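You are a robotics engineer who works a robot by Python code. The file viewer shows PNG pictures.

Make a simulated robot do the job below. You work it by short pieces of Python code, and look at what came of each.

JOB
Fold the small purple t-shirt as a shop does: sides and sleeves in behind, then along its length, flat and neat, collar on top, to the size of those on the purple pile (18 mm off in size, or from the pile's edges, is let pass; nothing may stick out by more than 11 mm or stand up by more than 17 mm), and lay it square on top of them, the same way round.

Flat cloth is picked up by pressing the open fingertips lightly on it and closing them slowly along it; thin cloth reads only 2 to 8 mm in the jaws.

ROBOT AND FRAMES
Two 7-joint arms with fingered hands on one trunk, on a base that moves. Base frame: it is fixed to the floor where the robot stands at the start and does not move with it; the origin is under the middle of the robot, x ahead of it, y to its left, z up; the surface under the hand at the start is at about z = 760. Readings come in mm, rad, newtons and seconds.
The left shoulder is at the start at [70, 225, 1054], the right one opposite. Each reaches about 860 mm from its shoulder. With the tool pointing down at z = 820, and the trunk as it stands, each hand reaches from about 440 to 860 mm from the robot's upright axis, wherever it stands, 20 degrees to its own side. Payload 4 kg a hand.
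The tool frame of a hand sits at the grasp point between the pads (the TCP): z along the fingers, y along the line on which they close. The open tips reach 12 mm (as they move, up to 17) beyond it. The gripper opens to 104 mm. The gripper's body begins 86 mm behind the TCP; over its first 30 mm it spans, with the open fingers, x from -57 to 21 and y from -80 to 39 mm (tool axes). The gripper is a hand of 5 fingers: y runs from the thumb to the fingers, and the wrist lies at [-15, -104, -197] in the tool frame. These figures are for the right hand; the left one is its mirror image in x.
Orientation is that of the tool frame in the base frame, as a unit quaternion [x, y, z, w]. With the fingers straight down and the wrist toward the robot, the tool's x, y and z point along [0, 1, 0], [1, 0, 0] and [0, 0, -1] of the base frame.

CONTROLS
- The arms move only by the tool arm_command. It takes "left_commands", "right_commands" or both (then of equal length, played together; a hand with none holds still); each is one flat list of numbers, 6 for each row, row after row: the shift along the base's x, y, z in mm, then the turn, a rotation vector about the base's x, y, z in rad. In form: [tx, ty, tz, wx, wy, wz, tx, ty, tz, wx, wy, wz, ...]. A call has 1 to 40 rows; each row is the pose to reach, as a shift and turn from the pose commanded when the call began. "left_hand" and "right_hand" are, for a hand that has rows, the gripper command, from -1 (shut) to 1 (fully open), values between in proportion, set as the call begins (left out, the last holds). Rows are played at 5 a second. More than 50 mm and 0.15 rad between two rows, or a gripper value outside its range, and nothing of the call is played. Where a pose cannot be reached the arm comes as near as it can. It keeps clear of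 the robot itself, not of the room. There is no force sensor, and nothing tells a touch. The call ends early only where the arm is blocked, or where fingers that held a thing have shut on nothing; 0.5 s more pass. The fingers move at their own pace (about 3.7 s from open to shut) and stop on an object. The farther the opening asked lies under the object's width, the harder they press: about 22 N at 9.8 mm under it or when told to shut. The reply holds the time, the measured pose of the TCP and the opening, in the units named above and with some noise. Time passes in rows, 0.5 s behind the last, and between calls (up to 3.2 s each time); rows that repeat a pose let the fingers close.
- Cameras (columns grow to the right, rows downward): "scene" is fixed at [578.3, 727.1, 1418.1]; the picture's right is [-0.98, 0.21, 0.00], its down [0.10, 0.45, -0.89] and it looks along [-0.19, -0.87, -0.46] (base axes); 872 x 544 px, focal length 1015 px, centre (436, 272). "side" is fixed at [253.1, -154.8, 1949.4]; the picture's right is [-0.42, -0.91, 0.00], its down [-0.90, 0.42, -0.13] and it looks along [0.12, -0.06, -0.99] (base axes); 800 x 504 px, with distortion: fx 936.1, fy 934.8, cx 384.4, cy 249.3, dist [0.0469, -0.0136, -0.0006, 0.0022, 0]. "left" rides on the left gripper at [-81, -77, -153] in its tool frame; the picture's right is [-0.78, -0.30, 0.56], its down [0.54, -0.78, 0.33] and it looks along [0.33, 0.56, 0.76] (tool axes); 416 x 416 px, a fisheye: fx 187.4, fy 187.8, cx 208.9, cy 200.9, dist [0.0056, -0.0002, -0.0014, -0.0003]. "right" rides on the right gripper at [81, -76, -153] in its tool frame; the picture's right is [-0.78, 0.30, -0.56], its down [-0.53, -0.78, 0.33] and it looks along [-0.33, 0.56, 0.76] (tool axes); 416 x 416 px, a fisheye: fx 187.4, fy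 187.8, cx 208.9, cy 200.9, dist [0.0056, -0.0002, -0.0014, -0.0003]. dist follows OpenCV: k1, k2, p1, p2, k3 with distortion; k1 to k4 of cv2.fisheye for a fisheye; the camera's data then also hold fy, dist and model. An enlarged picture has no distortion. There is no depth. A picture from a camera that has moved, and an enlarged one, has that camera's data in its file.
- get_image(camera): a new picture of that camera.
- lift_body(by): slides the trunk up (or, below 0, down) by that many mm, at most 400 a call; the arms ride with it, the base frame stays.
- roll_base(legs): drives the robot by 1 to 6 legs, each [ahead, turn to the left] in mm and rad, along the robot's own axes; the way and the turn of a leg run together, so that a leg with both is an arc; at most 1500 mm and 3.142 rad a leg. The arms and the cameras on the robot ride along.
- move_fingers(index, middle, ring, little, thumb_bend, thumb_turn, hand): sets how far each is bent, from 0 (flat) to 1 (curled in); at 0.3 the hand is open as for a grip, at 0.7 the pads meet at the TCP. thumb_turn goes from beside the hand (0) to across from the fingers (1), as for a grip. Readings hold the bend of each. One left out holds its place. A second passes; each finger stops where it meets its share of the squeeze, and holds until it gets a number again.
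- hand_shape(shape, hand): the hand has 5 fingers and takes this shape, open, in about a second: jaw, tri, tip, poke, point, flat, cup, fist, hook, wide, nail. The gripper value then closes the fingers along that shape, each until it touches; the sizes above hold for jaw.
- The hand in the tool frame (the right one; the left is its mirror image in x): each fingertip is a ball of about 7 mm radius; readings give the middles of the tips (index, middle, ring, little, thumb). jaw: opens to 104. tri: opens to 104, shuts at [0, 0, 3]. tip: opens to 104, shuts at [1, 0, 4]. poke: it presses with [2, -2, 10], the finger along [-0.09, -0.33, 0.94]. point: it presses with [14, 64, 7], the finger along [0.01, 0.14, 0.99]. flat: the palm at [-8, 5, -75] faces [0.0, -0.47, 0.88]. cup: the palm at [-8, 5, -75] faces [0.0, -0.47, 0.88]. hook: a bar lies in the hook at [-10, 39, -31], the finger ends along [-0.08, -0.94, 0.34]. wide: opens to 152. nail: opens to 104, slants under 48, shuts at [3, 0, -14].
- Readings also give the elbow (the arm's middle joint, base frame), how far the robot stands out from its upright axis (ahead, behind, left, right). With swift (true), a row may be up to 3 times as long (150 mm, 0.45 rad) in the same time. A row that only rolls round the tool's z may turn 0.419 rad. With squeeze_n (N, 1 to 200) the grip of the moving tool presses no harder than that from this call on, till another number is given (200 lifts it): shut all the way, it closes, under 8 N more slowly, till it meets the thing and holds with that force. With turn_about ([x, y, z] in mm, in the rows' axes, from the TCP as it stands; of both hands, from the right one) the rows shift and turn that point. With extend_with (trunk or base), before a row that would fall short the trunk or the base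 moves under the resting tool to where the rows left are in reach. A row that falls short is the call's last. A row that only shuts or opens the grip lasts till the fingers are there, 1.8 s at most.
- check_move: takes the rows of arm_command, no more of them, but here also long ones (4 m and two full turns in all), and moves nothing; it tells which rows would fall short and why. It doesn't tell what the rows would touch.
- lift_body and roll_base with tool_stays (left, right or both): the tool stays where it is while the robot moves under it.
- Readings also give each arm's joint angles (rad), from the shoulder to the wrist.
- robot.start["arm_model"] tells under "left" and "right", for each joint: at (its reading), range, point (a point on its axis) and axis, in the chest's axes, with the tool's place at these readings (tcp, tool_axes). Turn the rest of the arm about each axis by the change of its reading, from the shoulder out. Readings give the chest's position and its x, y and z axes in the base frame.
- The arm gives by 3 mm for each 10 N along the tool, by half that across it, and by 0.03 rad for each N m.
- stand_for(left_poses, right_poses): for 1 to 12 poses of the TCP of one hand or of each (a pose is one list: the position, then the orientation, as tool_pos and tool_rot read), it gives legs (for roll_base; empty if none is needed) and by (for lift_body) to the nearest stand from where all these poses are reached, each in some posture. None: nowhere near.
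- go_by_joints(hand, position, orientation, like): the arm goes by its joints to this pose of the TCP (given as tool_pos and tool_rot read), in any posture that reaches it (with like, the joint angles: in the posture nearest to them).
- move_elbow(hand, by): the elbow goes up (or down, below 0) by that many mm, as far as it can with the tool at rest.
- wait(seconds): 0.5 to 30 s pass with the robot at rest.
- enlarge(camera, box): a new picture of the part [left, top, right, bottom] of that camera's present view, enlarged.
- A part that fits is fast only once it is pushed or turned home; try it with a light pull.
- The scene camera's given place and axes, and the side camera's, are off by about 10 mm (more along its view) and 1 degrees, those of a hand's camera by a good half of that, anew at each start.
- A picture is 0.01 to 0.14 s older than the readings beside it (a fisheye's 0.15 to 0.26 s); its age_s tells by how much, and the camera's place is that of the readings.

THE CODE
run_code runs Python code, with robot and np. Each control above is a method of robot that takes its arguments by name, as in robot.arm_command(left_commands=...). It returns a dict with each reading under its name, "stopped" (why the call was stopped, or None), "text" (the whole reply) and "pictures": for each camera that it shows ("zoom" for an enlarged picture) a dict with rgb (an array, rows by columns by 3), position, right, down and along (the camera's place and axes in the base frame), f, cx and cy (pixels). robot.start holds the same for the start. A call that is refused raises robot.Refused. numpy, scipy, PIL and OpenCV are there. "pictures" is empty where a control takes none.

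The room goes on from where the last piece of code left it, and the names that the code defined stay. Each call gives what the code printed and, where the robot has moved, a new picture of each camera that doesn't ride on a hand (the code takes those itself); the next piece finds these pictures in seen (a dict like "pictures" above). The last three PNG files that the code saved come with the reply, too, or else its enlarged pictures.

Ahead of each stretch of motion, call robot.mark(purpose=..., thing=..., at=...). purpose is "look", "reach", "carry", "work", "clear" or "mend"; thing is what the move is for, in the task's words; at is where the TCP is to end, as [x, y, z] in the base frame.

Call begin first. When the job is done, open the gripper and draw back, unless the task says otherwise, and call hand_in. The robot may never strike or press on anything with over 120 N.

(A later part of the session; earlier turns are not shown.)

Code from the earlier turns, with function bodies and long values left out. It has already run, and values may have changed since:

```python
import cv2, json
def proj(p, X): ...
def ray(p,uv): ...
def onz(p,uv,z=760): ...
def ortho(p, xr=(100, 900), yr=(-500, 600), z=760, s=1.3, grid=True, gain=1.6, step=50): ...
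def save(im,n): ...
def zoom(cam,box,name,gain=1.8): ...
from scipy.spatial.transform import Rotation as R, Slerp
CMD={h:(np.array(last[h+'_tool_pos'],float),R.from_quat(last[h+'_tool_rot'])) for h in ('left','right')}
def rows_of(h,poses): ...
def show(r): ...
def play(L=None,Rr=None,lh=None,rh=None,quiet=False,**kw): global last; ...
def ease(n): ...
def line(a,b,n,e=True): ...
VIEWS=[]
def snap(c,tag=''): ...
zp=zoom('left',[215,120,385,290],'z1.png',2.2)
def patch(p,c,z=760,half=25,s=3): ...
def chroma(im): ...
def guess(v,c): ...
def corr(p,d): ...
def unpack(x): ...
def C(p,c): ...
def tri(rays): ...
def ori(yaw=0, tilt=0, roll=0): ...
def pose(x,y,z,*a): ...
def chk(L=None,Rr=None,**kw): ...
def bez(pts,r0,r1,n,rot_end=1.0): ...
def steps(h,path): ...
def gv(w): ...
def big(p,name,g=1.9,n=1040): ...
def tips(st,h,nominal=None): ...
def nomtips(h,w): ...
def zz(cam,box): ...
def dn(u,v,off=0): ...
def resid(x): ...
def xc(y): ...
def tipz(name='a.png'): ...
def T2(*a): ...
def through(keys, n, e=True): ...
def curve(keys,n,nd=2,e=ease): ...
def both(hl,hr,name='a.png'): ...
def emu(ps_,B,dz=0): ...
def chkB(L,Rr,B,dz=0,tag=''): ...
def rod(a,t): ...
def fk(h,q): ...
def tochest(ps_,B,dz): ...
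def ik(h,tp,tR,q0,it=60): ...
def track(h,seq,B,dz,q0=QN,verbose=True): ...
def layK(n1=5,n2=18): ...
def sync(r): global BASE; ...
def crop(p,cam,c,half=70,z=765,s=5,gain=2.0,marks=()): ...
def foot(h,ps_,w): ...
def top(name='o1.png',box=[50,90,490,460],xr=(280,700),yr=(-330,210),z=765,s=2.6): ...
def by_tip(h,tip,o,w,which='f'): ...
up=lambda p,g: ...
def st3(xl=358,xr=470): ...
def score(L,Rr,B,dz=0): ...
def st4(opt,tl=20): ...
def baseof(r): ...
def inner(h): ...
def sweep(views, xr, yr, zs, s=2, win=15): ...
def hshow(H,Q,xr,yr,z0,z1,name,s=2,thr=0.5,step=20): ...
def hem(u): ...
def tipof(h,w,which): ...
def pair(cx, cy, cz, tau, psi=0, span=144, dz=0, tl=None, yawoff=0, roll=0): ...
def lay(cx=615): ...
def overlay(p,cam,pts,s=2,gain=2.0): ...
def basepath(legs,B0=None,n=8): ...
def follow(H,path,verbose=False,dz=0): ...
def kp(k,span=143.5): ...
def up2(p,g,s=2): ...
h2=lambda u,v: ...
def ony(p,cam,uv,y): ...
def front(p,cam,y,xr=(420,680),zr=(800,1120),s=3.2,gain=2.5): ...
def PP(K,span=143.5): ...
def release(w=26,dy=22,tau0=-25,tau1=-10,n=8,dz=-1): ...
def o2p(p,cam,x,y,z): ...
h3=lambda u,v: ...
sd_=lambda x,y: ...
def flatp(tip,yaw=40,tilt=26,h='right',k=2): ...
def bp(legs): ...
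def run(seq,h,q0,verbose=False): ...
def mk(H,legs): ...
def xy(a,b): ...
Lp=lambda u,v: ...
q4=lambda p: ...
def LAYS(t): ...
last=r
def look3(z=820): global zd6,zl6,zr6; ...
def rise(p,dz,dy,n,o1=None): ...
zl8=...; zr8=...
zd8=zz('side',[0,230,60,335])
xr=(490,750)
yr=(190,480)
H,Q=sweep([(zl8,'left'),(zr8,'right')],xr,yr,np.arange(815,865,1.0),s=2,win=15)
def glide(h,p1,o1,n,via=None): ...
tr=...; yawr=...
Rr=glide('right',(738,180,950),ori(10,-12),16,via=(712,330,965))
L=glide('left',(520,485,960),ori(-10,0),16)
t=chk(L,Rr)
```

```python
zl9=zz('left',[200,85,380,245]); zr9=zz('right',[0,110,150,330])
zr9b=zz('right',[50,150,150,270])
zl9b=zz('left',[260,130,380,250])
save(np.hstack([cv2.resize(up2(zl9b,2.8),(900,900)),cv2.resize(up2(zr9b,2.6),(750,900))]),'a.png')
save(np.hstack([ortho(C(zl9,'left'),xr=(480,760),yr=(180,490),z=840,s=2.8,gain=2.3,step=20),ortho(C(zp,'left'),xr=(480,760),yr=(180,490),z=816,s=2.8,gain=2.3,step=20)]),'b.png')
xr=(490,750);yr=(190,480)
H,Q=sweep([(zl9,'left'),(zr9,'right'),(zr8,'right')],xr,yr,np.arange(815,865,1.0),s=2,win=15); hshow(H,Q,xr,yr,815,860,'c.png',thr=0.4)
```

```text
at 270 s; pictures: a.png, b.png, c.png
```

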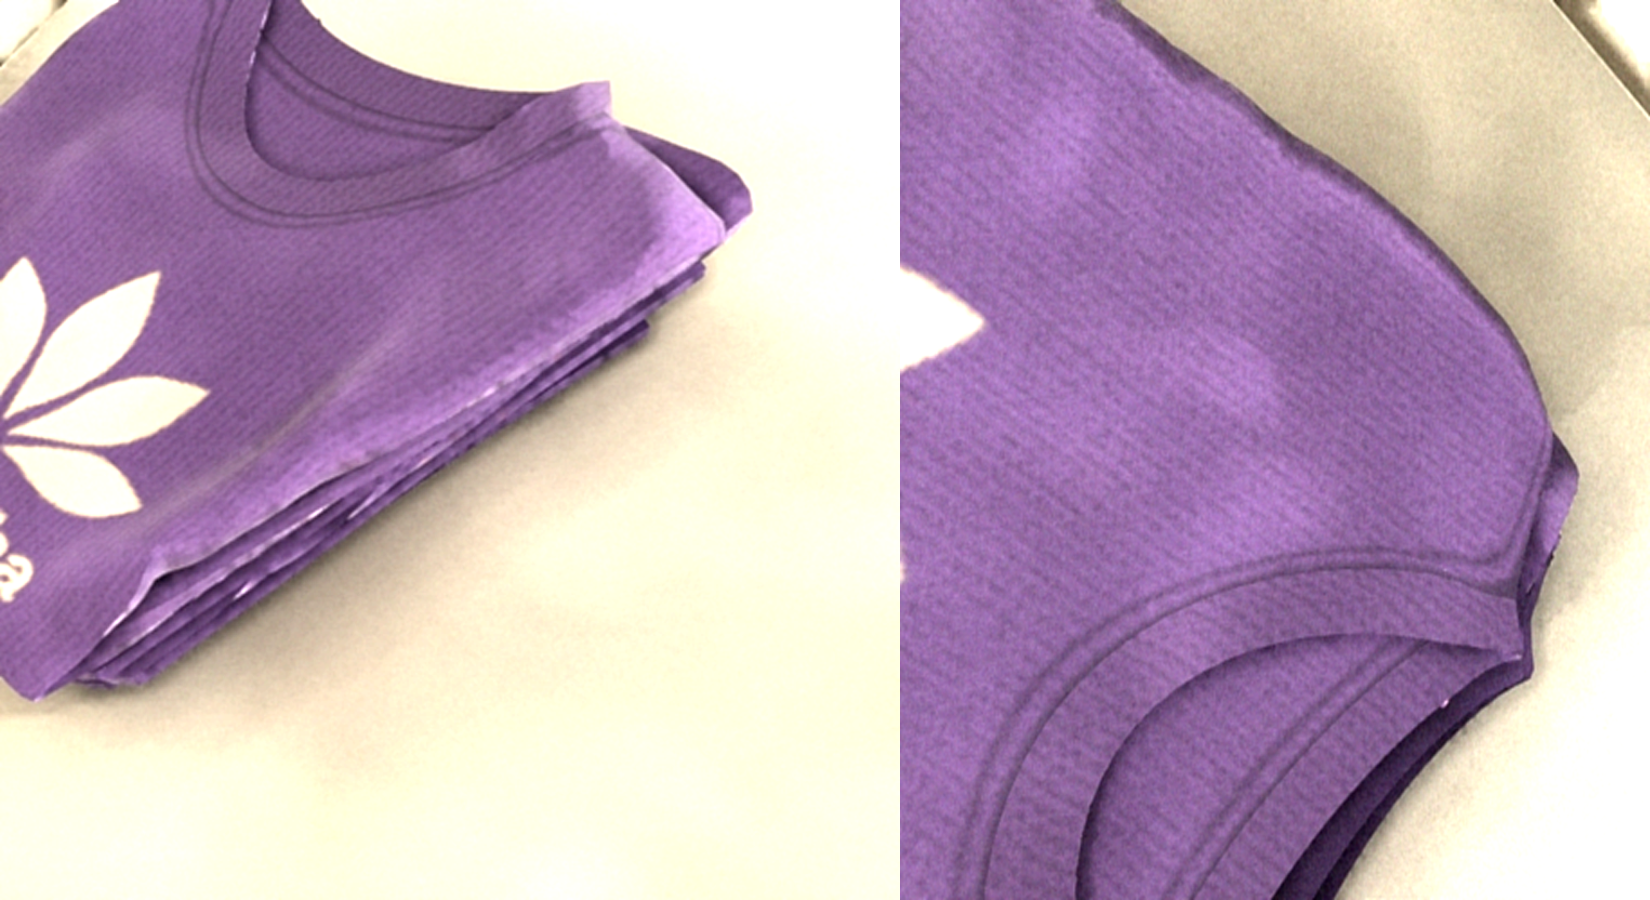

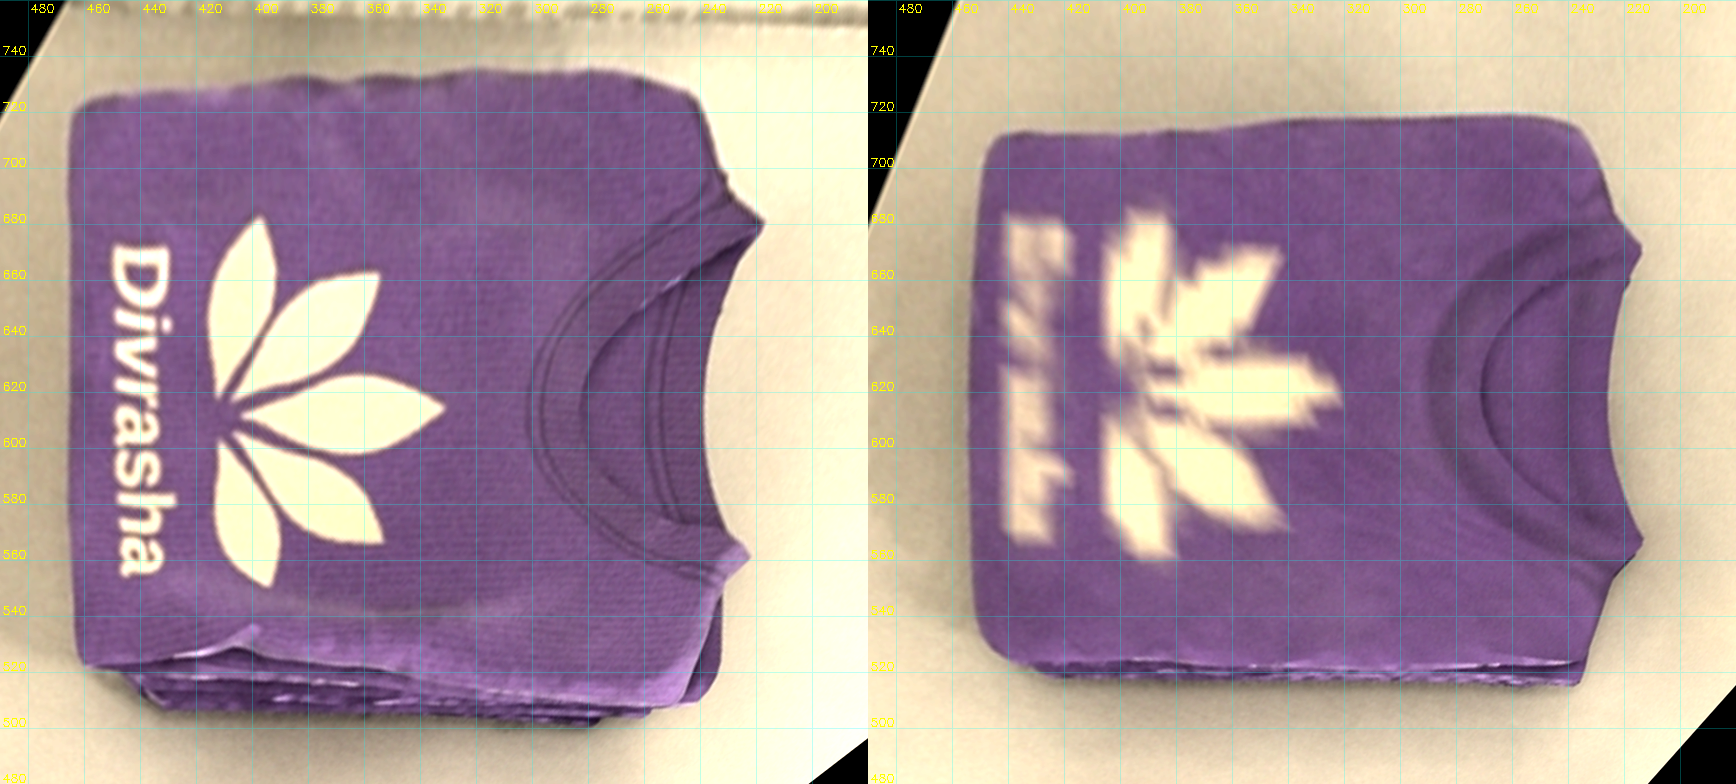

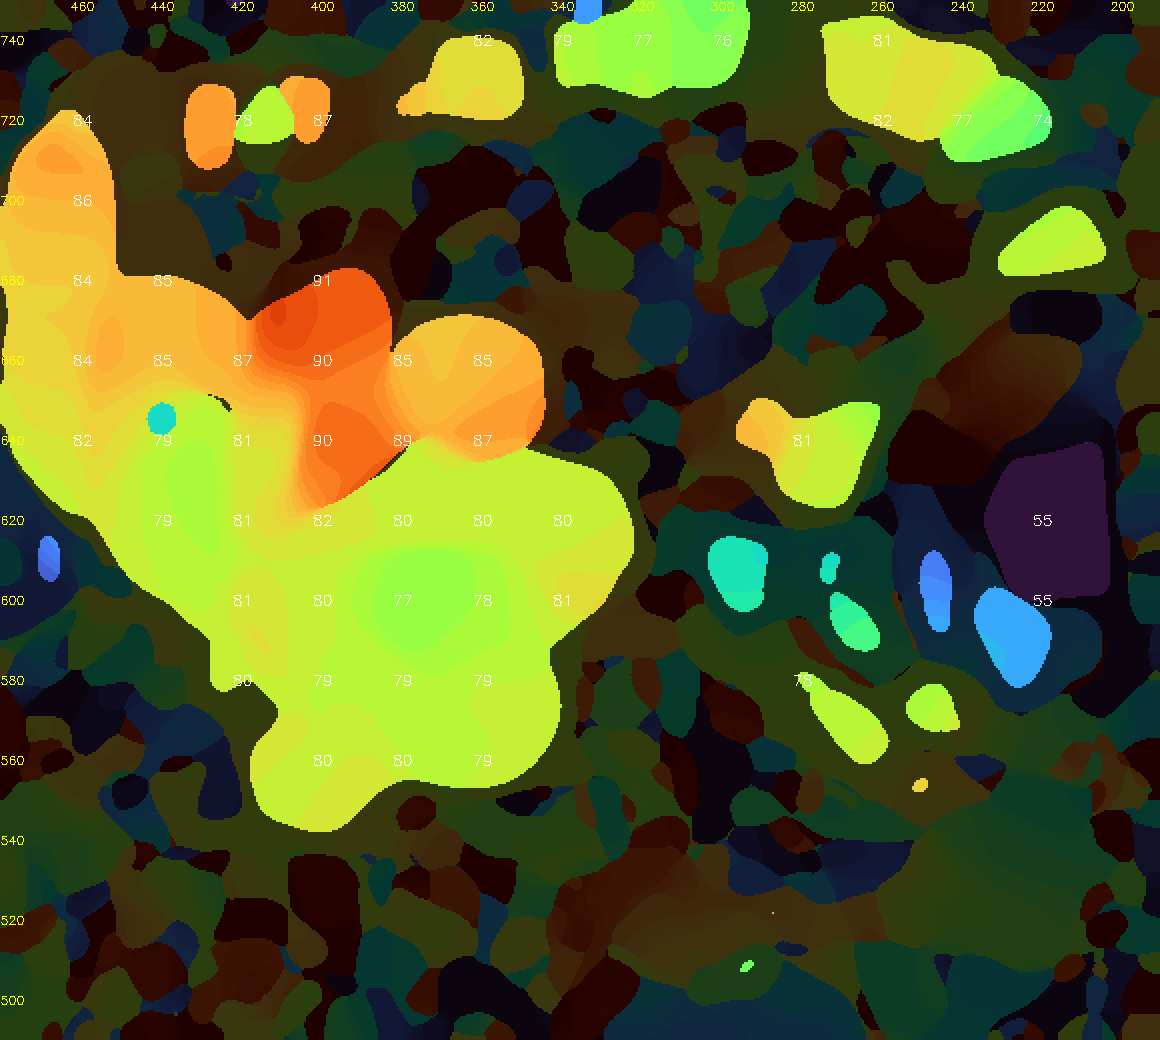

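```python
def vo(i,xr,yr,z,s=2.2,g=1.7): return ortho(C(VIEWS[i]['p'],VIEWS[i]['cam']),xr=xr,yr=yr,z=z,s=s,gain=g,step=20)
a=np.hstack([vo(82,(480,760),(180,490),838),vo(84,(480,760),(180,490),838),vo(86,(480,760),(180,490),838)])
save(a,'a.png')
b=np.hstack([vo(i,(330,650),(-140,180),780,s=1.9) for i in (68,69,73)])
b2=np.hstack([vo(i,(330,650),(-140,180),780,s=1.9) for i in (67,71,74)])
save(np.vstack([b,b2]),'b.png')
c=np.vstack([np.hstack([up2(VIEWS[i]['p'],1.6,1.4) for i in ii]) for ii in ((49,50,58-5),(77,78,80))])
save(c,'c.png')
```

```text
at 270 s; pictures: b.png, c.png
```

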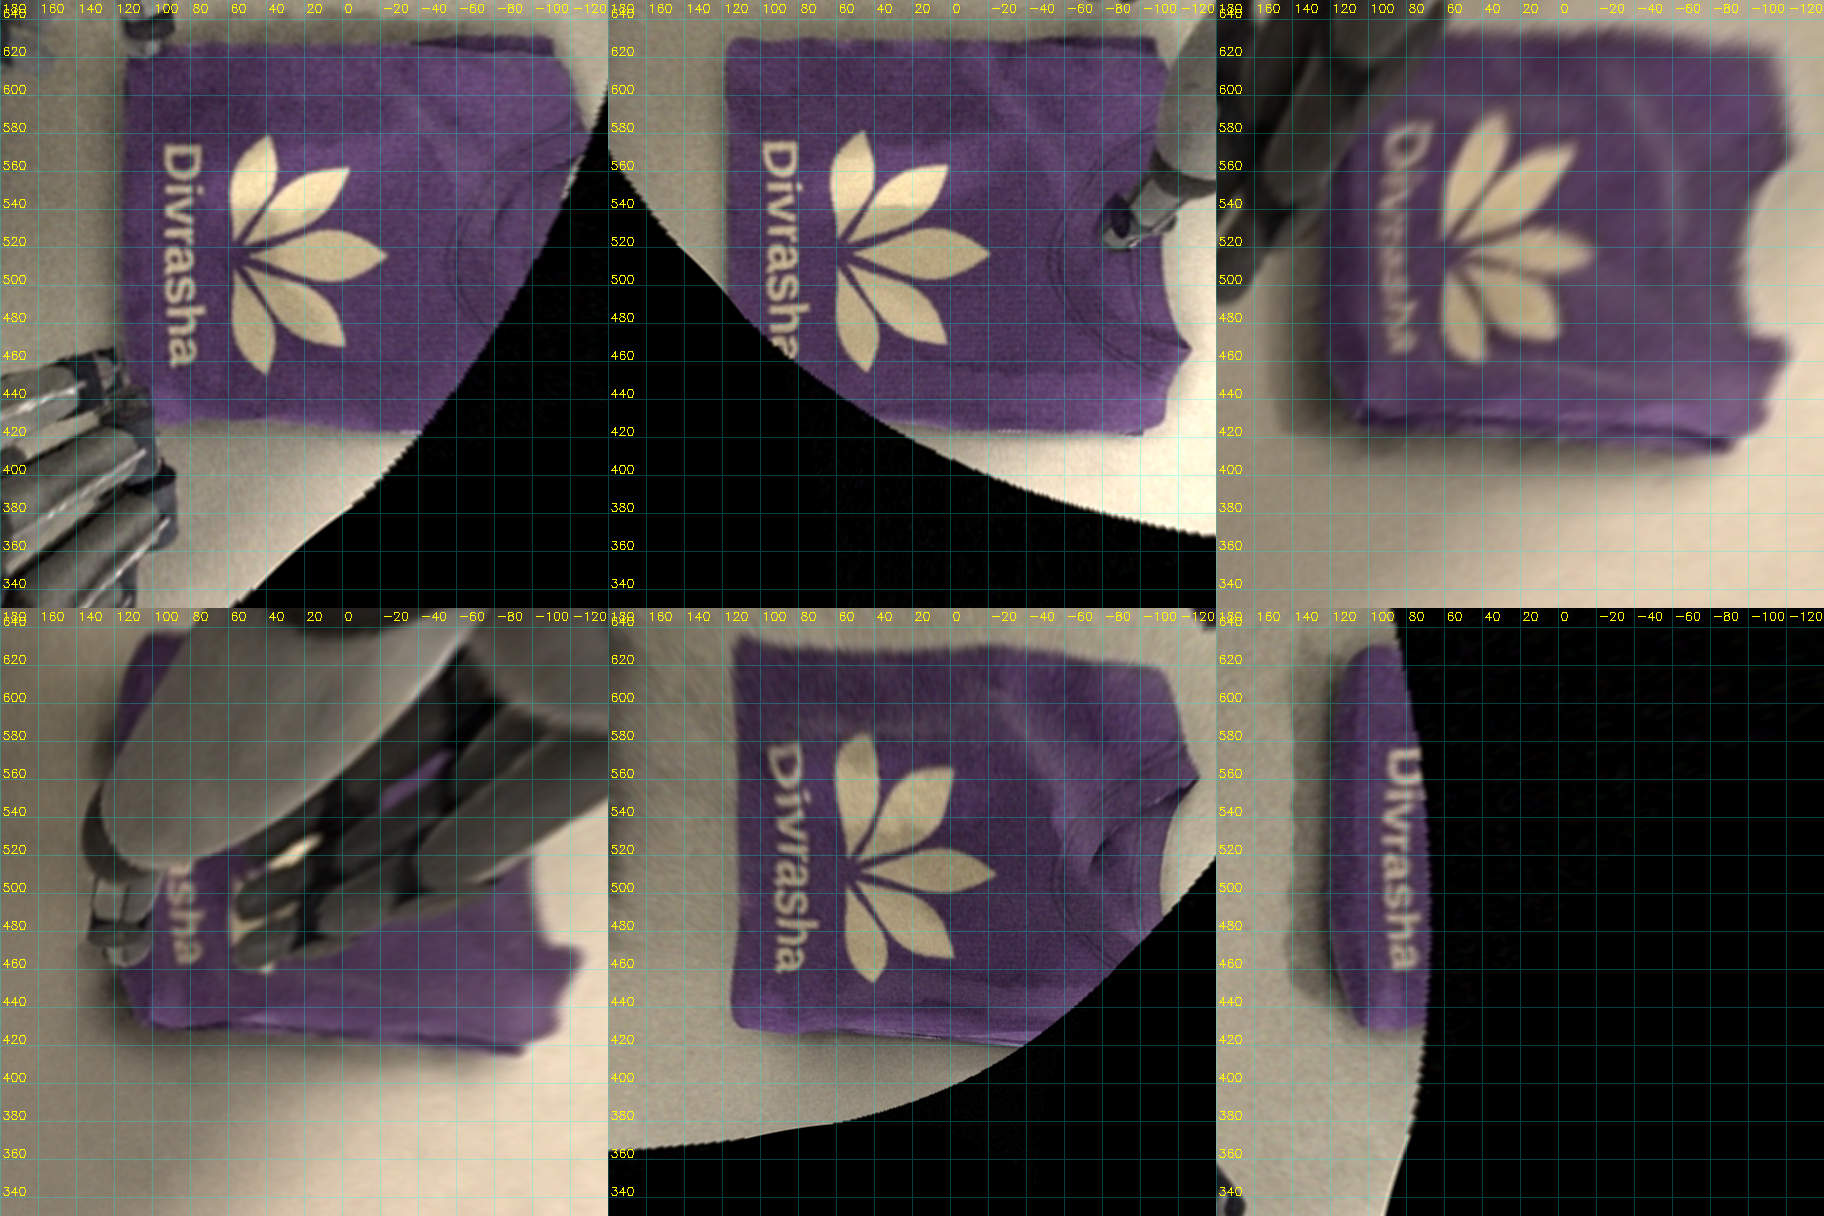

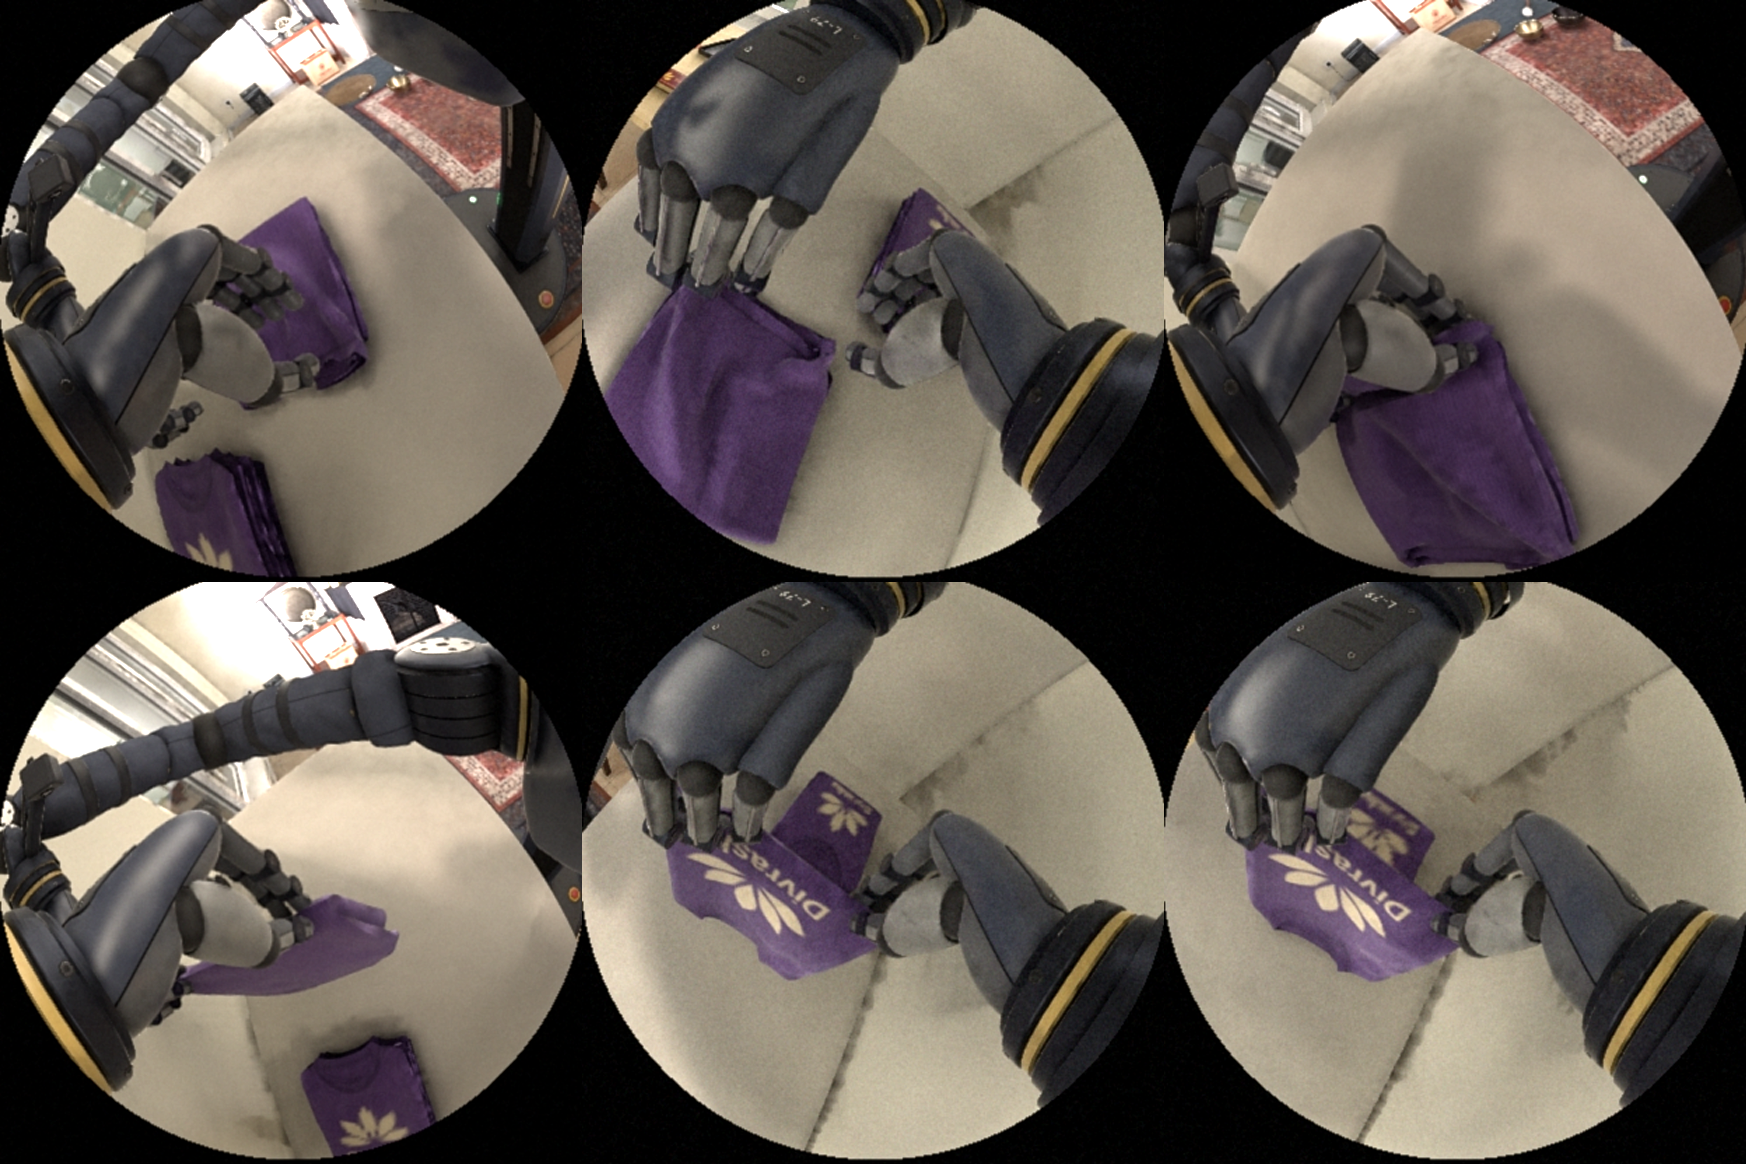

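```python
save(a,'a1.png')
for i,v in enumerate(VIEWS[:50]): print(i,v['cam'],v['tag'],np.round(v['p']['position']),v['st']['clock'])
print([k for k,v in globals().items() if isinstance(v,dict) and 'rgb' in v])
```

```text
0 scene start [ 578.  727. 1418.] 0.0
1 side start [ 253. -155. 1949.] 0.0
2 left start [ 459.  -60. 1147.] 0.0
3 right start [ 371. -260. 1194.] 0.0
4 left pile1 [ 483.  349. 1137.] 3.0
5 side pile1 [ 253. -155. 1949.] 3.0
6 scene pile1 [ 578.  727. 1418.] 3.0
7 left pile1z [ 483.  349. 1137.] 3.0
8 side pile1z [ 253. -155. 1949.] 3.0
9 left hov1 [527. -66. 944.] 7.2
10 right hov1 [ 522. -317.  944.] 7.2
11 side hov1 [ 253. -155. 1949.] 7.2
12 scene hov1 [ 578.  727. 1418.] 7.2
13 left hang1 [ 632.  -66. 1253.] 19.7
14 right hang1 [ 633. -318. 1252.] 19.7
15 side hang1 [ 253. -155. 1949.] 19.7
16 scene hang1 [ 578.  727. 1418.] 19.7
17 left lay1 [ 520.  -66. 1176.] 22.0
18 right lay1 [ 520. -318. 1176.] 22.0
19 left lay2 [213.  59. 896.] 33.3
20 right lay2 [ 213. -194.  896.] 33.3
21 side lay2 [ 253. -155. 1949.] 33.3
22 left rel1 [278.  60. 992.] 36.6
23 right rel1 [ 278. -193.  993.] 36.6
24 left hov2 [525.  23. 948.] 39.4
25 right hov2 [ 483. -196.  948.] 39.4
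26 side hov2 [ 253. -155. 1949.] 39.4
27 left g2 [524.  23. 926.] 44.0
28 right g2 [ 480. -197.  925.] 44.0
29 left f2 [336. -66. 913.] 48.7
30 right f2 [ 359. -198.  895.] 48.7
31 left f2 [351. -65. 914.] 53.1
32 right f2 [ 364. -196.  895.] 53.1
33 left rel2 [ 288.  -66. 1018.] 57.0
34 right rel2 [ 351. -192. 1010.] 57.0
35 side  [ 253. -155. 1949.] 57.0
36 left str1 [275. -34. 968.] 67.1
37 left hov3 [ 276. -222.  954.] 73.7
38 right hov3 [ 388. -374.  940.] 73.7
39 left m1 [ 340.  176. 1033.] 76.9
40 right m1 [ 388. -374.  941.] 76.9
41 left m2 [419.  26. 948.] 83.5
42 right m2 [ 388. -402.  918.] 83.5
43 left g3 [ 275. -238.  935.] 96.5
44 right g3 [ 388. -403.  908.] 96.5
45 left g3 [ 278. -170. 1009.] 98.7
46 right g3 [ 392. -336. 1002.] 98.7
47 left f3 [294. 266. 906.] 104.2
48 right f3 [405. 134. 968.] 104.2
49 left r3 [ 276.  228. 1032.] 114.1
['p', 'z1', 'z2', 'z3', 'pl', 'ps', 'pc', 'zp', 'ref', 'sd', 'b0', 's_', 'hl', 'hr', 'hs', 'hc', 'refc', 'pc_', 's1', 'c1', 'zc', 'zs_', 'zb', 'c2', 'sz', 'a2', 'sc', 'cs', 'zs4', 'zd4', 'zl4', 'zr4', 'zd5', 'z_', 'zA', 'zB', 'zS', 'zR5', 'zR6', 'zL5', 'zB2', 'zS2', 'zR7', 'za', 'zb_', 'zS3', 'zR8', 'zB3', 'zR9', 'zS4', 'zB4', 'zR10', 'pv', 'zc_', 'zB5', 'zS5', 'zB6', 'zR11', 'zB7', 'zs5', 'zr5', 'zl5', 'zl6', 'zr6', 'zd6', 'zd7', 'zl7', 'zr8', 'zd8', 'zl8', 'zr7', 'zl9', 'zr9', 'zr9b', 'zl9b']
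at 270 s; pictures: none, as the robot has not moved
```

```python
a=np.hstack([vo(82,(480,760),(180,490),838,s=1.9),vo(84,(480,760),(180,490),838,s=1.9),vo(86,(480,760),(180,490),838,s=1.9)])
save(a,'d1.png')
ims=[]
for nm in ('zB','zB2','zB3'):
    p=globals()[nm]; print(nm,np.round(p['position']))
    if abs(p['position'][2]-1949)<5: ims.append(ortho(C(p,'side'),xr=(340,640),yr=(-380,200),z=768,s=1.6,gain=2.4,step=20))
ims.append(ortho(C(VIEWS[35]['p'],'side'),xr=(340,640),yr=(-380,200),z=768,s=1.6,gain=2.4,step=20))
ims.append(ortho(C(VIEWS[39]['p'],'left'),xr=(340,640),yr=(-380,200),z=768,s=1.6,gain=2.0,step=20))
while len(ims)%2: ims.append(ims[-1]*0)
save(np.vstack([np.hstack(ims[i:i+2]) for i in range(0,len(ims),2)]),'d2.png')
```

```text
zB [ 253. -155. 1949.]
zB2 [ 253. -155. 1949.]
zB3 [ 253. -155. 1949.]
at 270 s; pictures: d1.png, d2.png
```

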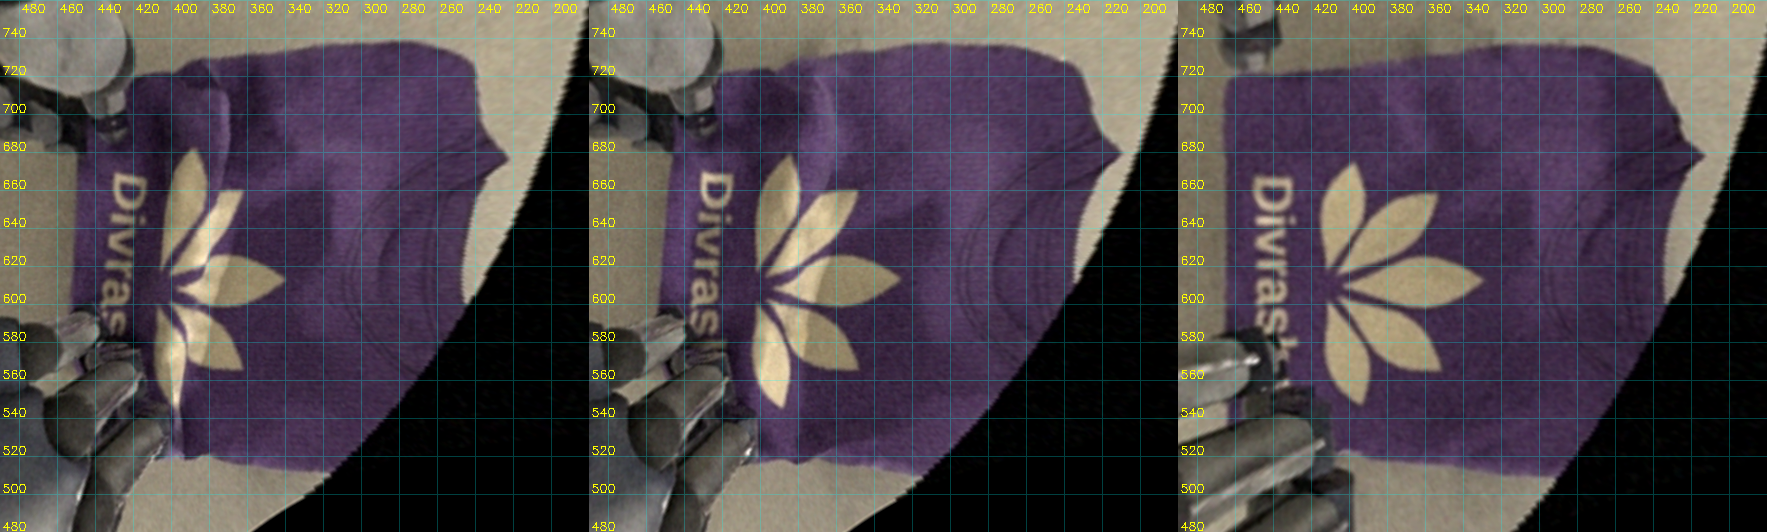

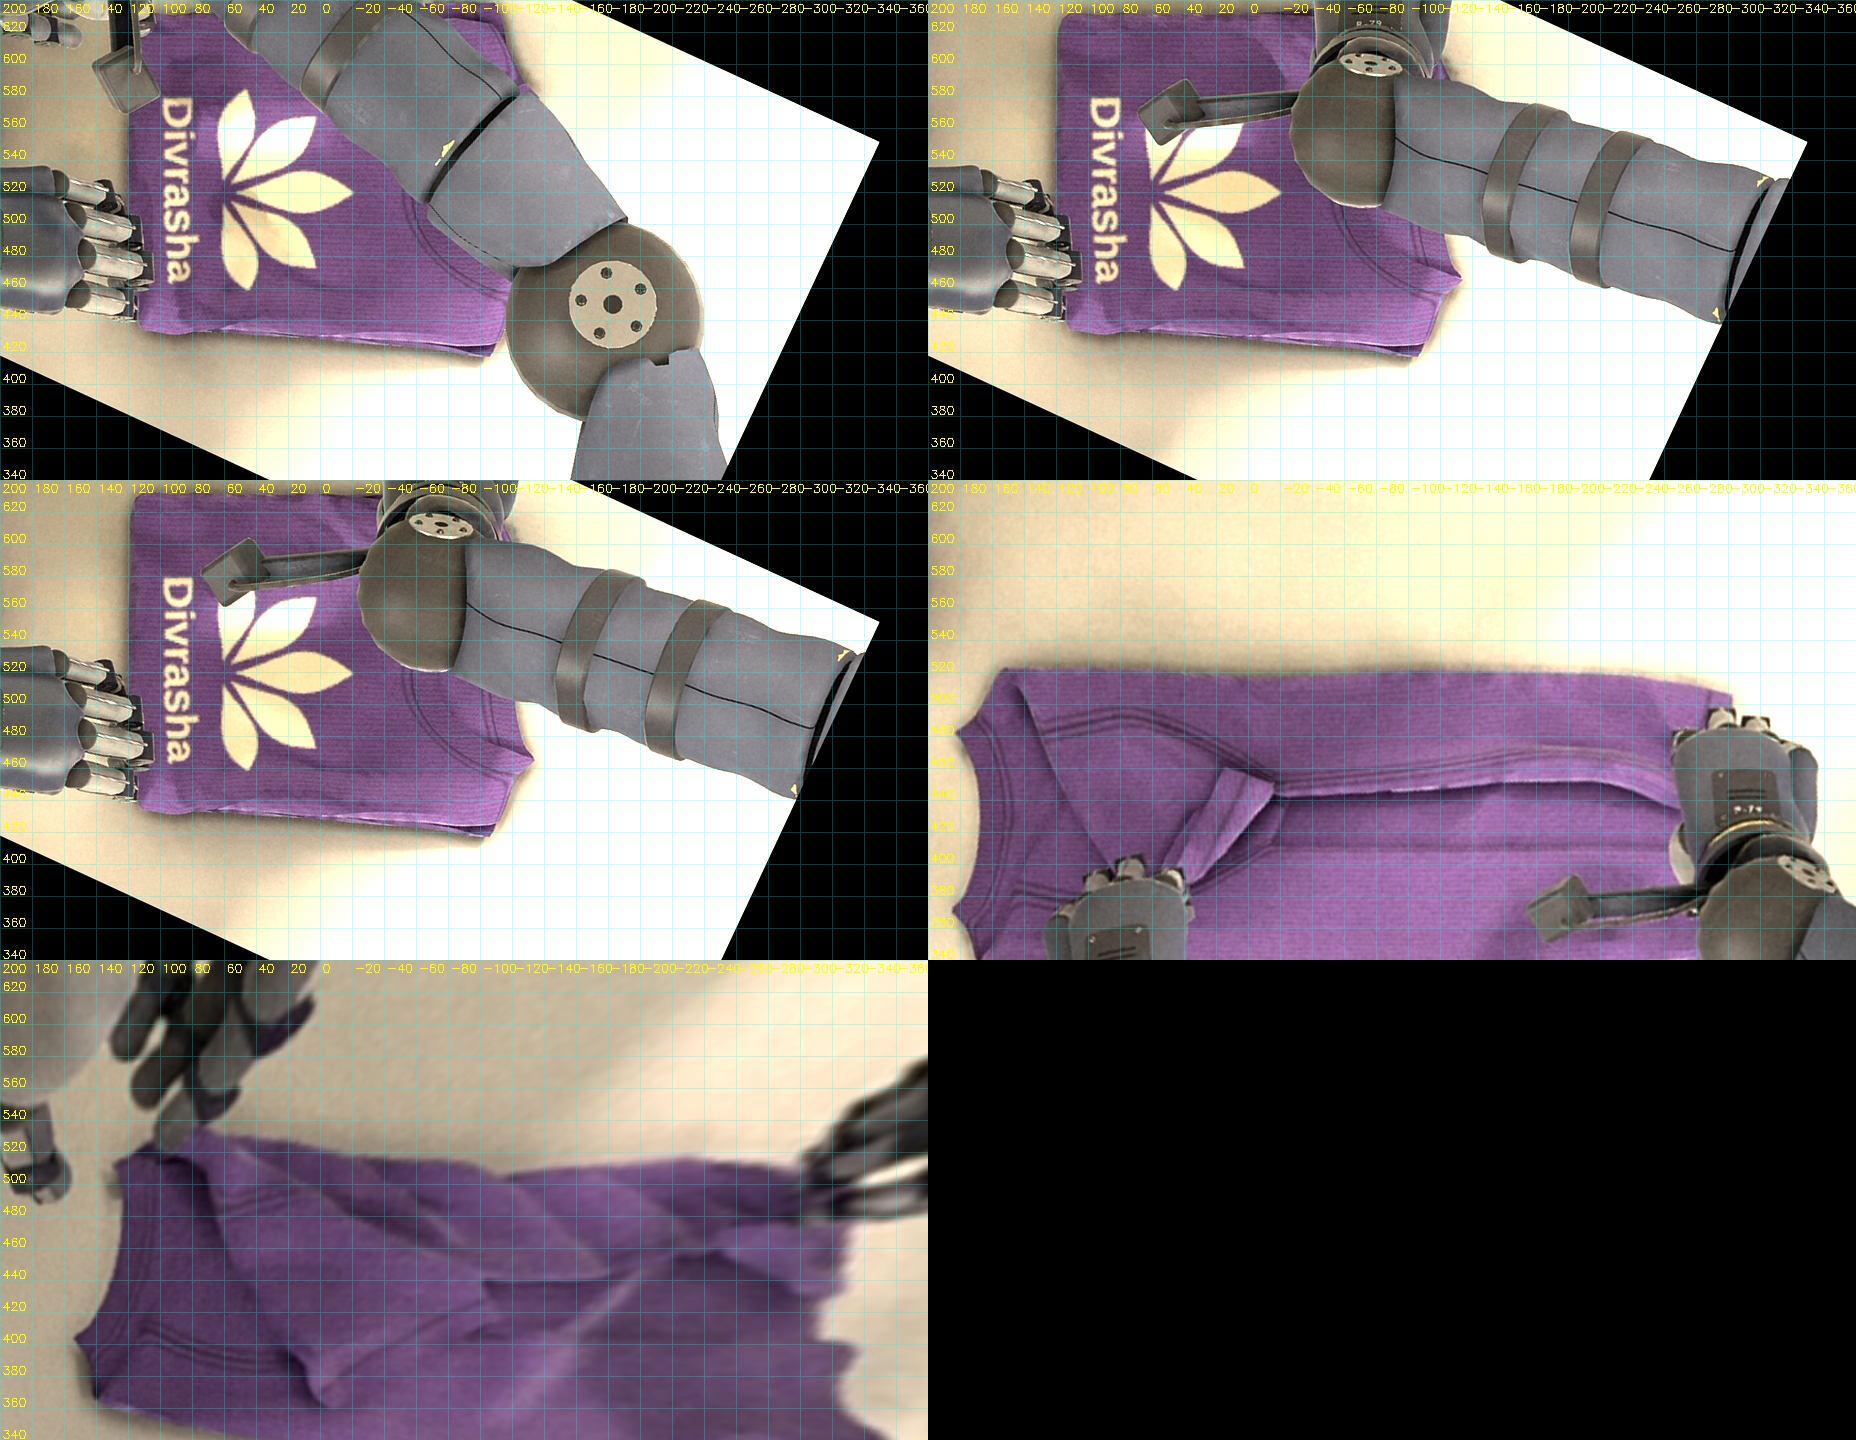

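```python
print(np.round(nomtips('right',104),1)); print(last['right_fingertips'])
o=ori(0,-17)
A=by_tip('right',(753,306,836),o,104,'f'); B=by_tip('right',(716,306,836),o,104,'f')
p0=CMD['right'][0]
Rr=bez([p0,(p0[0]-10,p0[1]+90,p0[2]-5),A[0]+[6,0,70],A[0]+[3,0,4]],CMD['right'][1],o,9,0.7)
Rr+=[(A[0]+[0,0,-1],o),(A[0]+[-5,0,-2],o)]+[(A[0]+(B[0]-A[0])*u+[0,0,-2*(1-u)],o) for u in np.linspace(0.26,1,8)]
print(steps('right',Rr)); print(np.round([p[0] for p in Rr]))
t=chk(None,Rr)
```

```text
[[  6.   59.3   3.8]
 [-11.   59.3   4. ]
 [-27.5  59.8   0. ]
 [-42.   61.8 -12. ]
 [  0.  -59.3   2.8]]
[[5.7, 57.8, 2.7], [-11.3, 58.9, 4.4], [-27.1, 59.2, 0.0], [-43.0, 54.5, -16.2], [0.5, -59.5, 1.6]]
(np.float64(26.0), 0.04)
[[736. 193. 949.]
 [734. 211. 948.]
 [730. 232. 944.]
 [724. 256. 938.]
 [716. 279. 928.]
 [709. 296. 911.]
 [704. 305. 892.]
 [701. 308. 874.]
 [700. 308. 861.]
 [697. 308. 856.]
 [692. 308. 855.]
 [688. 308. 856.]
 [684. 308. 856.]
 [680. 308. 856.]
 [676. 308. 856.]
 [672. 308. 856.]
 [668. 308. 857.]
 [664. 308. 857.]
 [660. 308. 857.]]
every row is in reach
right fingertips at the last pose, as now bent (base frame): [[715.0, 315.0, 838.0], [715.0, 298.0, 837.0], [717.0, 282.0, 840.0], [717.0, 266.0, 858.0], [602.0, 309.0, 873.0]]
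at 272 s; pictures: scene, side
```

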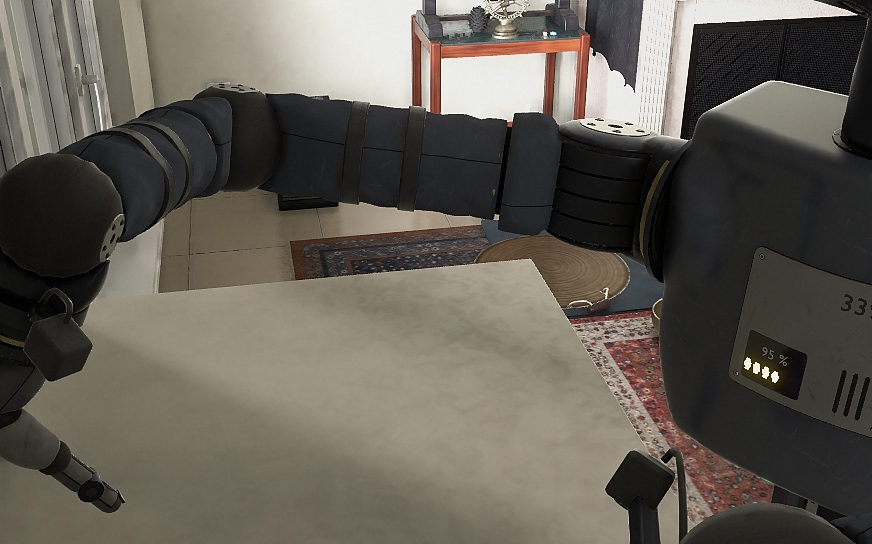

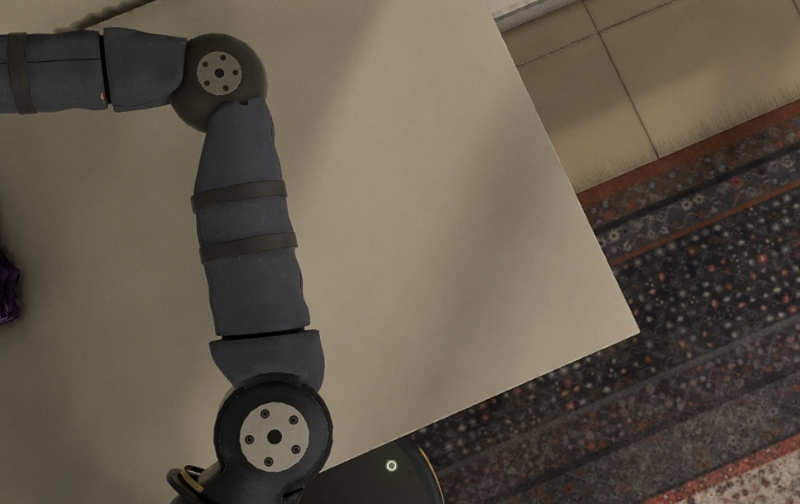

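```python
A=by_tip('right',(754,306,831),o,104,'f')
Rr=bez([p0,(p0[0]-10,p0[1]+90,p0[2]-5),A[0]+[8,0,70],A[0]],CMD['right'][1],o,10,0.7)
print(steps('right',Rr))
robot.mark(purpose='reach',thing='far side of the folded purple t-shirt, to tuck it in',at=[float(v) for v in A[0]])
r=play(None,Rr)
print(np.round(tips(r,'right'),1))
hr=snap('right','tkA'); 
zrA=zz('right',[120,110,280,270]); zlA=zz('left',[220,70,330,180])
save(np.hstack([cv2.resize(up2(zrA,2.3),(900,900)),cv2.resize(up2(zlA,2.0),(900,900))]),'a.png')
save(np.hstack([up2(hr,1.6),ortho(C(zrA,'right'),xr=(620,800),yr=(200,420),z=835,s=832/180,gain=2.0,step=20)[:832]]),'b.png')
print(np.round(C(hr,'right')['position']))
```

```text
(np.float64(24.1), 0.035)
left pos [519.7 485.3 960.4] err [-0.3  0.3  0.4] [-0.003  0.    -0.002] w 95.5 q [2.053, 0.534, -1.96, 1.588, 1.859, -0.808, 0.209] elb [121.0, 601.0, 1184.0]
right pos [698.5 308.9 852.8] err [0.1 0.4 0.7] [-0.004 -0.003 -0.001] w 101.0 q [1.613, 0.572, -1.6, 1.358, 1.258, -1.518, 1.412] elb [584.0, -7.0, 1066.0]
stopped None clock 274.7 chest [68.1, 100.6, 1059.6]
[[753.  314.5 833.5]
 [753.6 297.5 831.6]
 [755.1 281.7 835.8]
 [755.3 265.9 852.7]
 [640.9 308.9 867.8]]
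Traceback (most recent call last):
  File "code131", line 10, in <module>
    save(np.hstack([up2(hr,1.6),ortho(C(zrA,'right'),xr=(620,800),yr=(200,420),z=835,s=832/180,gain=2.0,step=20)[:832]]),'b.png')
         ~~~~~~~~~^^^^^^^^^^^^^^^^^^^^^^^^^^^^^^^^^^^^^^^^^^^^^^^^^^^^^^^^^^^^^^^^^^^^^^^^^^^^^^^^^^^^^^^^^^^^^^^^^^^^^^
ValueError: all the input array dimensions except for the concatenation axis must match exactly, but along dimension 0, the array at index 0 has size 832 and the array at index 1 has size 831
at 276 s; pictures: scene, side, a.png
```

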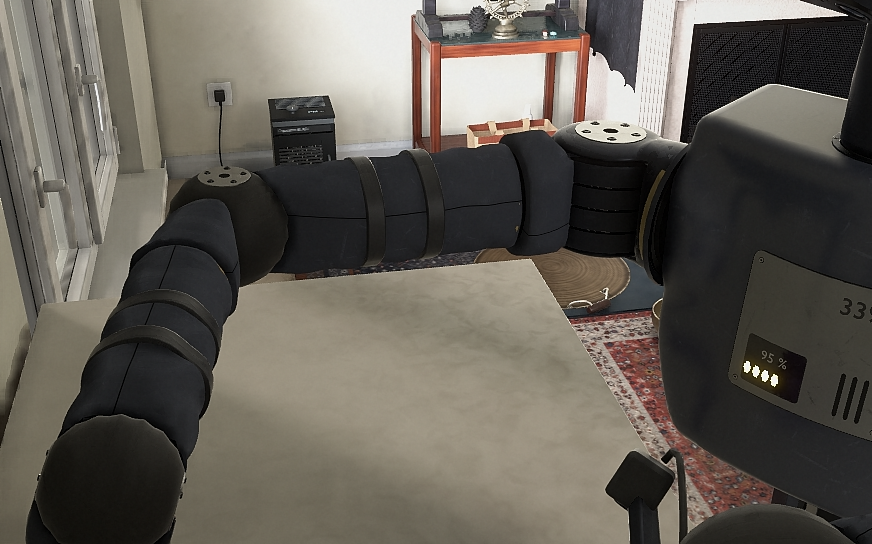

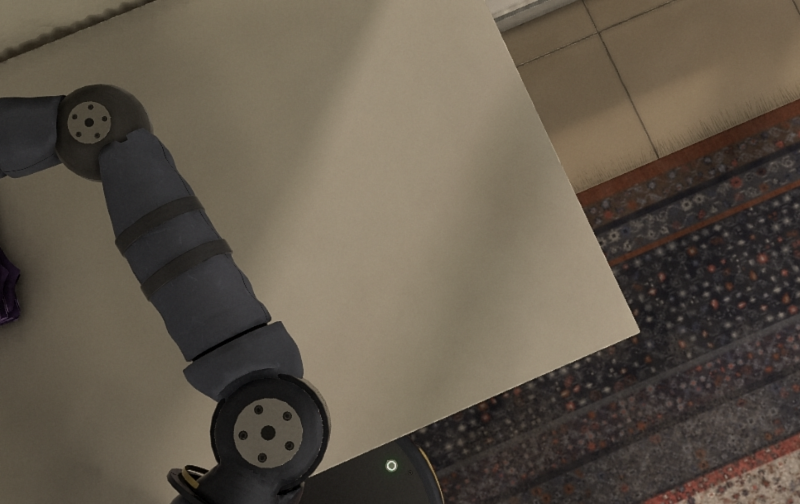

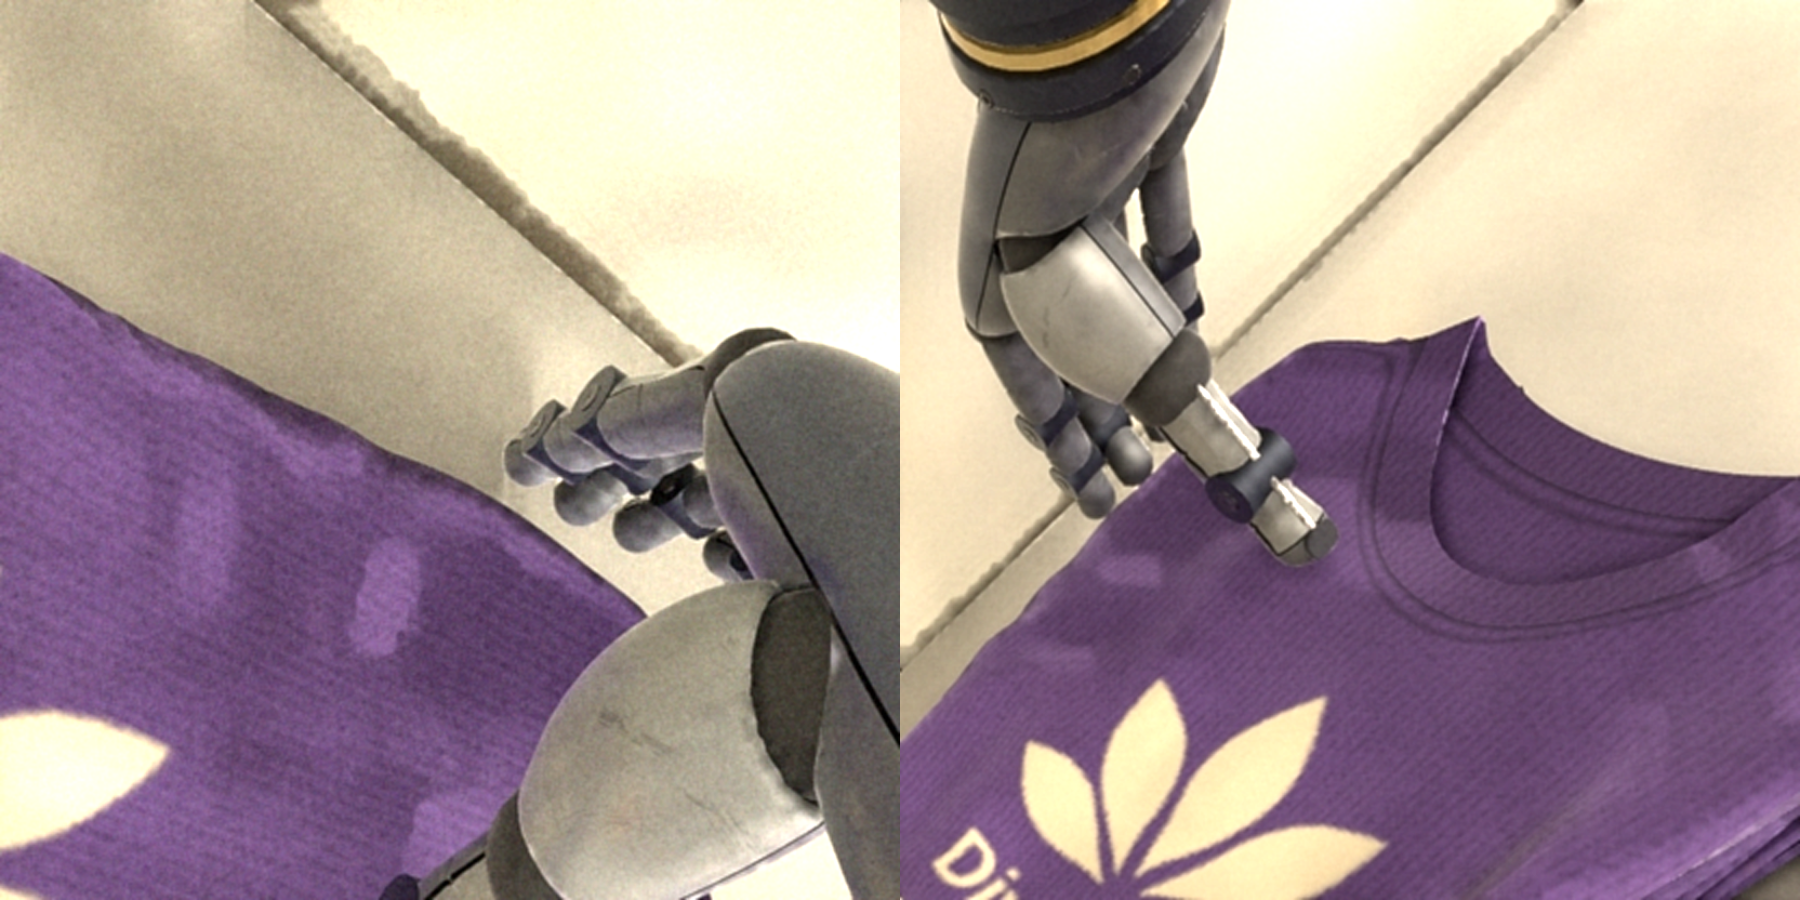

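```python
B=by_tip('right',(715,306,833),o,104,'f')
Rr=line(CMD['right'],B,10)
robot.mark(purpose='work',thing='tuck in the far side of the folded purple t-shirt',at=[float(v) for v in B[0]])
r=play(None,Rr)
print(np.round(tips(r,'right'),1))
def lookT():
    global zrA,zlA,zlB
    zrA=zz('right',[80,100,280,300]); zlA=zz('left',[220,70,330,180]); zlB=zz('left',[200,80,380,250])
    save(np.hstack([cv2.resize(up2(zrA,2.3),(900,900)),cv2.resize(up2(zlA,2.0),(900,900))]),'a.png')
    save(np.hstack([ortho(C(zlB,'left'),xr=(480,760),yr=(180,490),z=840,s=2.8,gain=2.3,step=20),ortho(C(zrA,'right'),xr=(480,760),yr=(180,490),z=840,s=2.8,gain=2.3,step=20)]),'b.png')
lookT()
```

```text
left pos [519.7 485.3 960.3] err [-0.3  0.3  0.3] [-0.003  0.    -0.002] w 95.5 q [2.053, 0.534, -1.96, 1.588, 1.859, -0.808, 0.209] elb [121.0, 601.0, 1184.0]
right pos [659.2 308.8 854.9] err [-0.2  0.3  0.8] [-0.003 -0.004 -0.001] w 101.4 q [1.613, 0.595, -1.59, 1.511, 1.251, -1.569, 1.532] elb [585.0, -14.0, 1066.0]
stopped None clock 278.2 chest [68.1, 100.7, 1059.5]
[[715.7 314.5 834.6]
 [714.3 297.4 833.7]
 [715.9 281.6 837.9]
 [716.  265.7 854.8]
 [601.6 308.8 869.8]]
at 279 s; pictures: scene, side, a.png, b.png
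```

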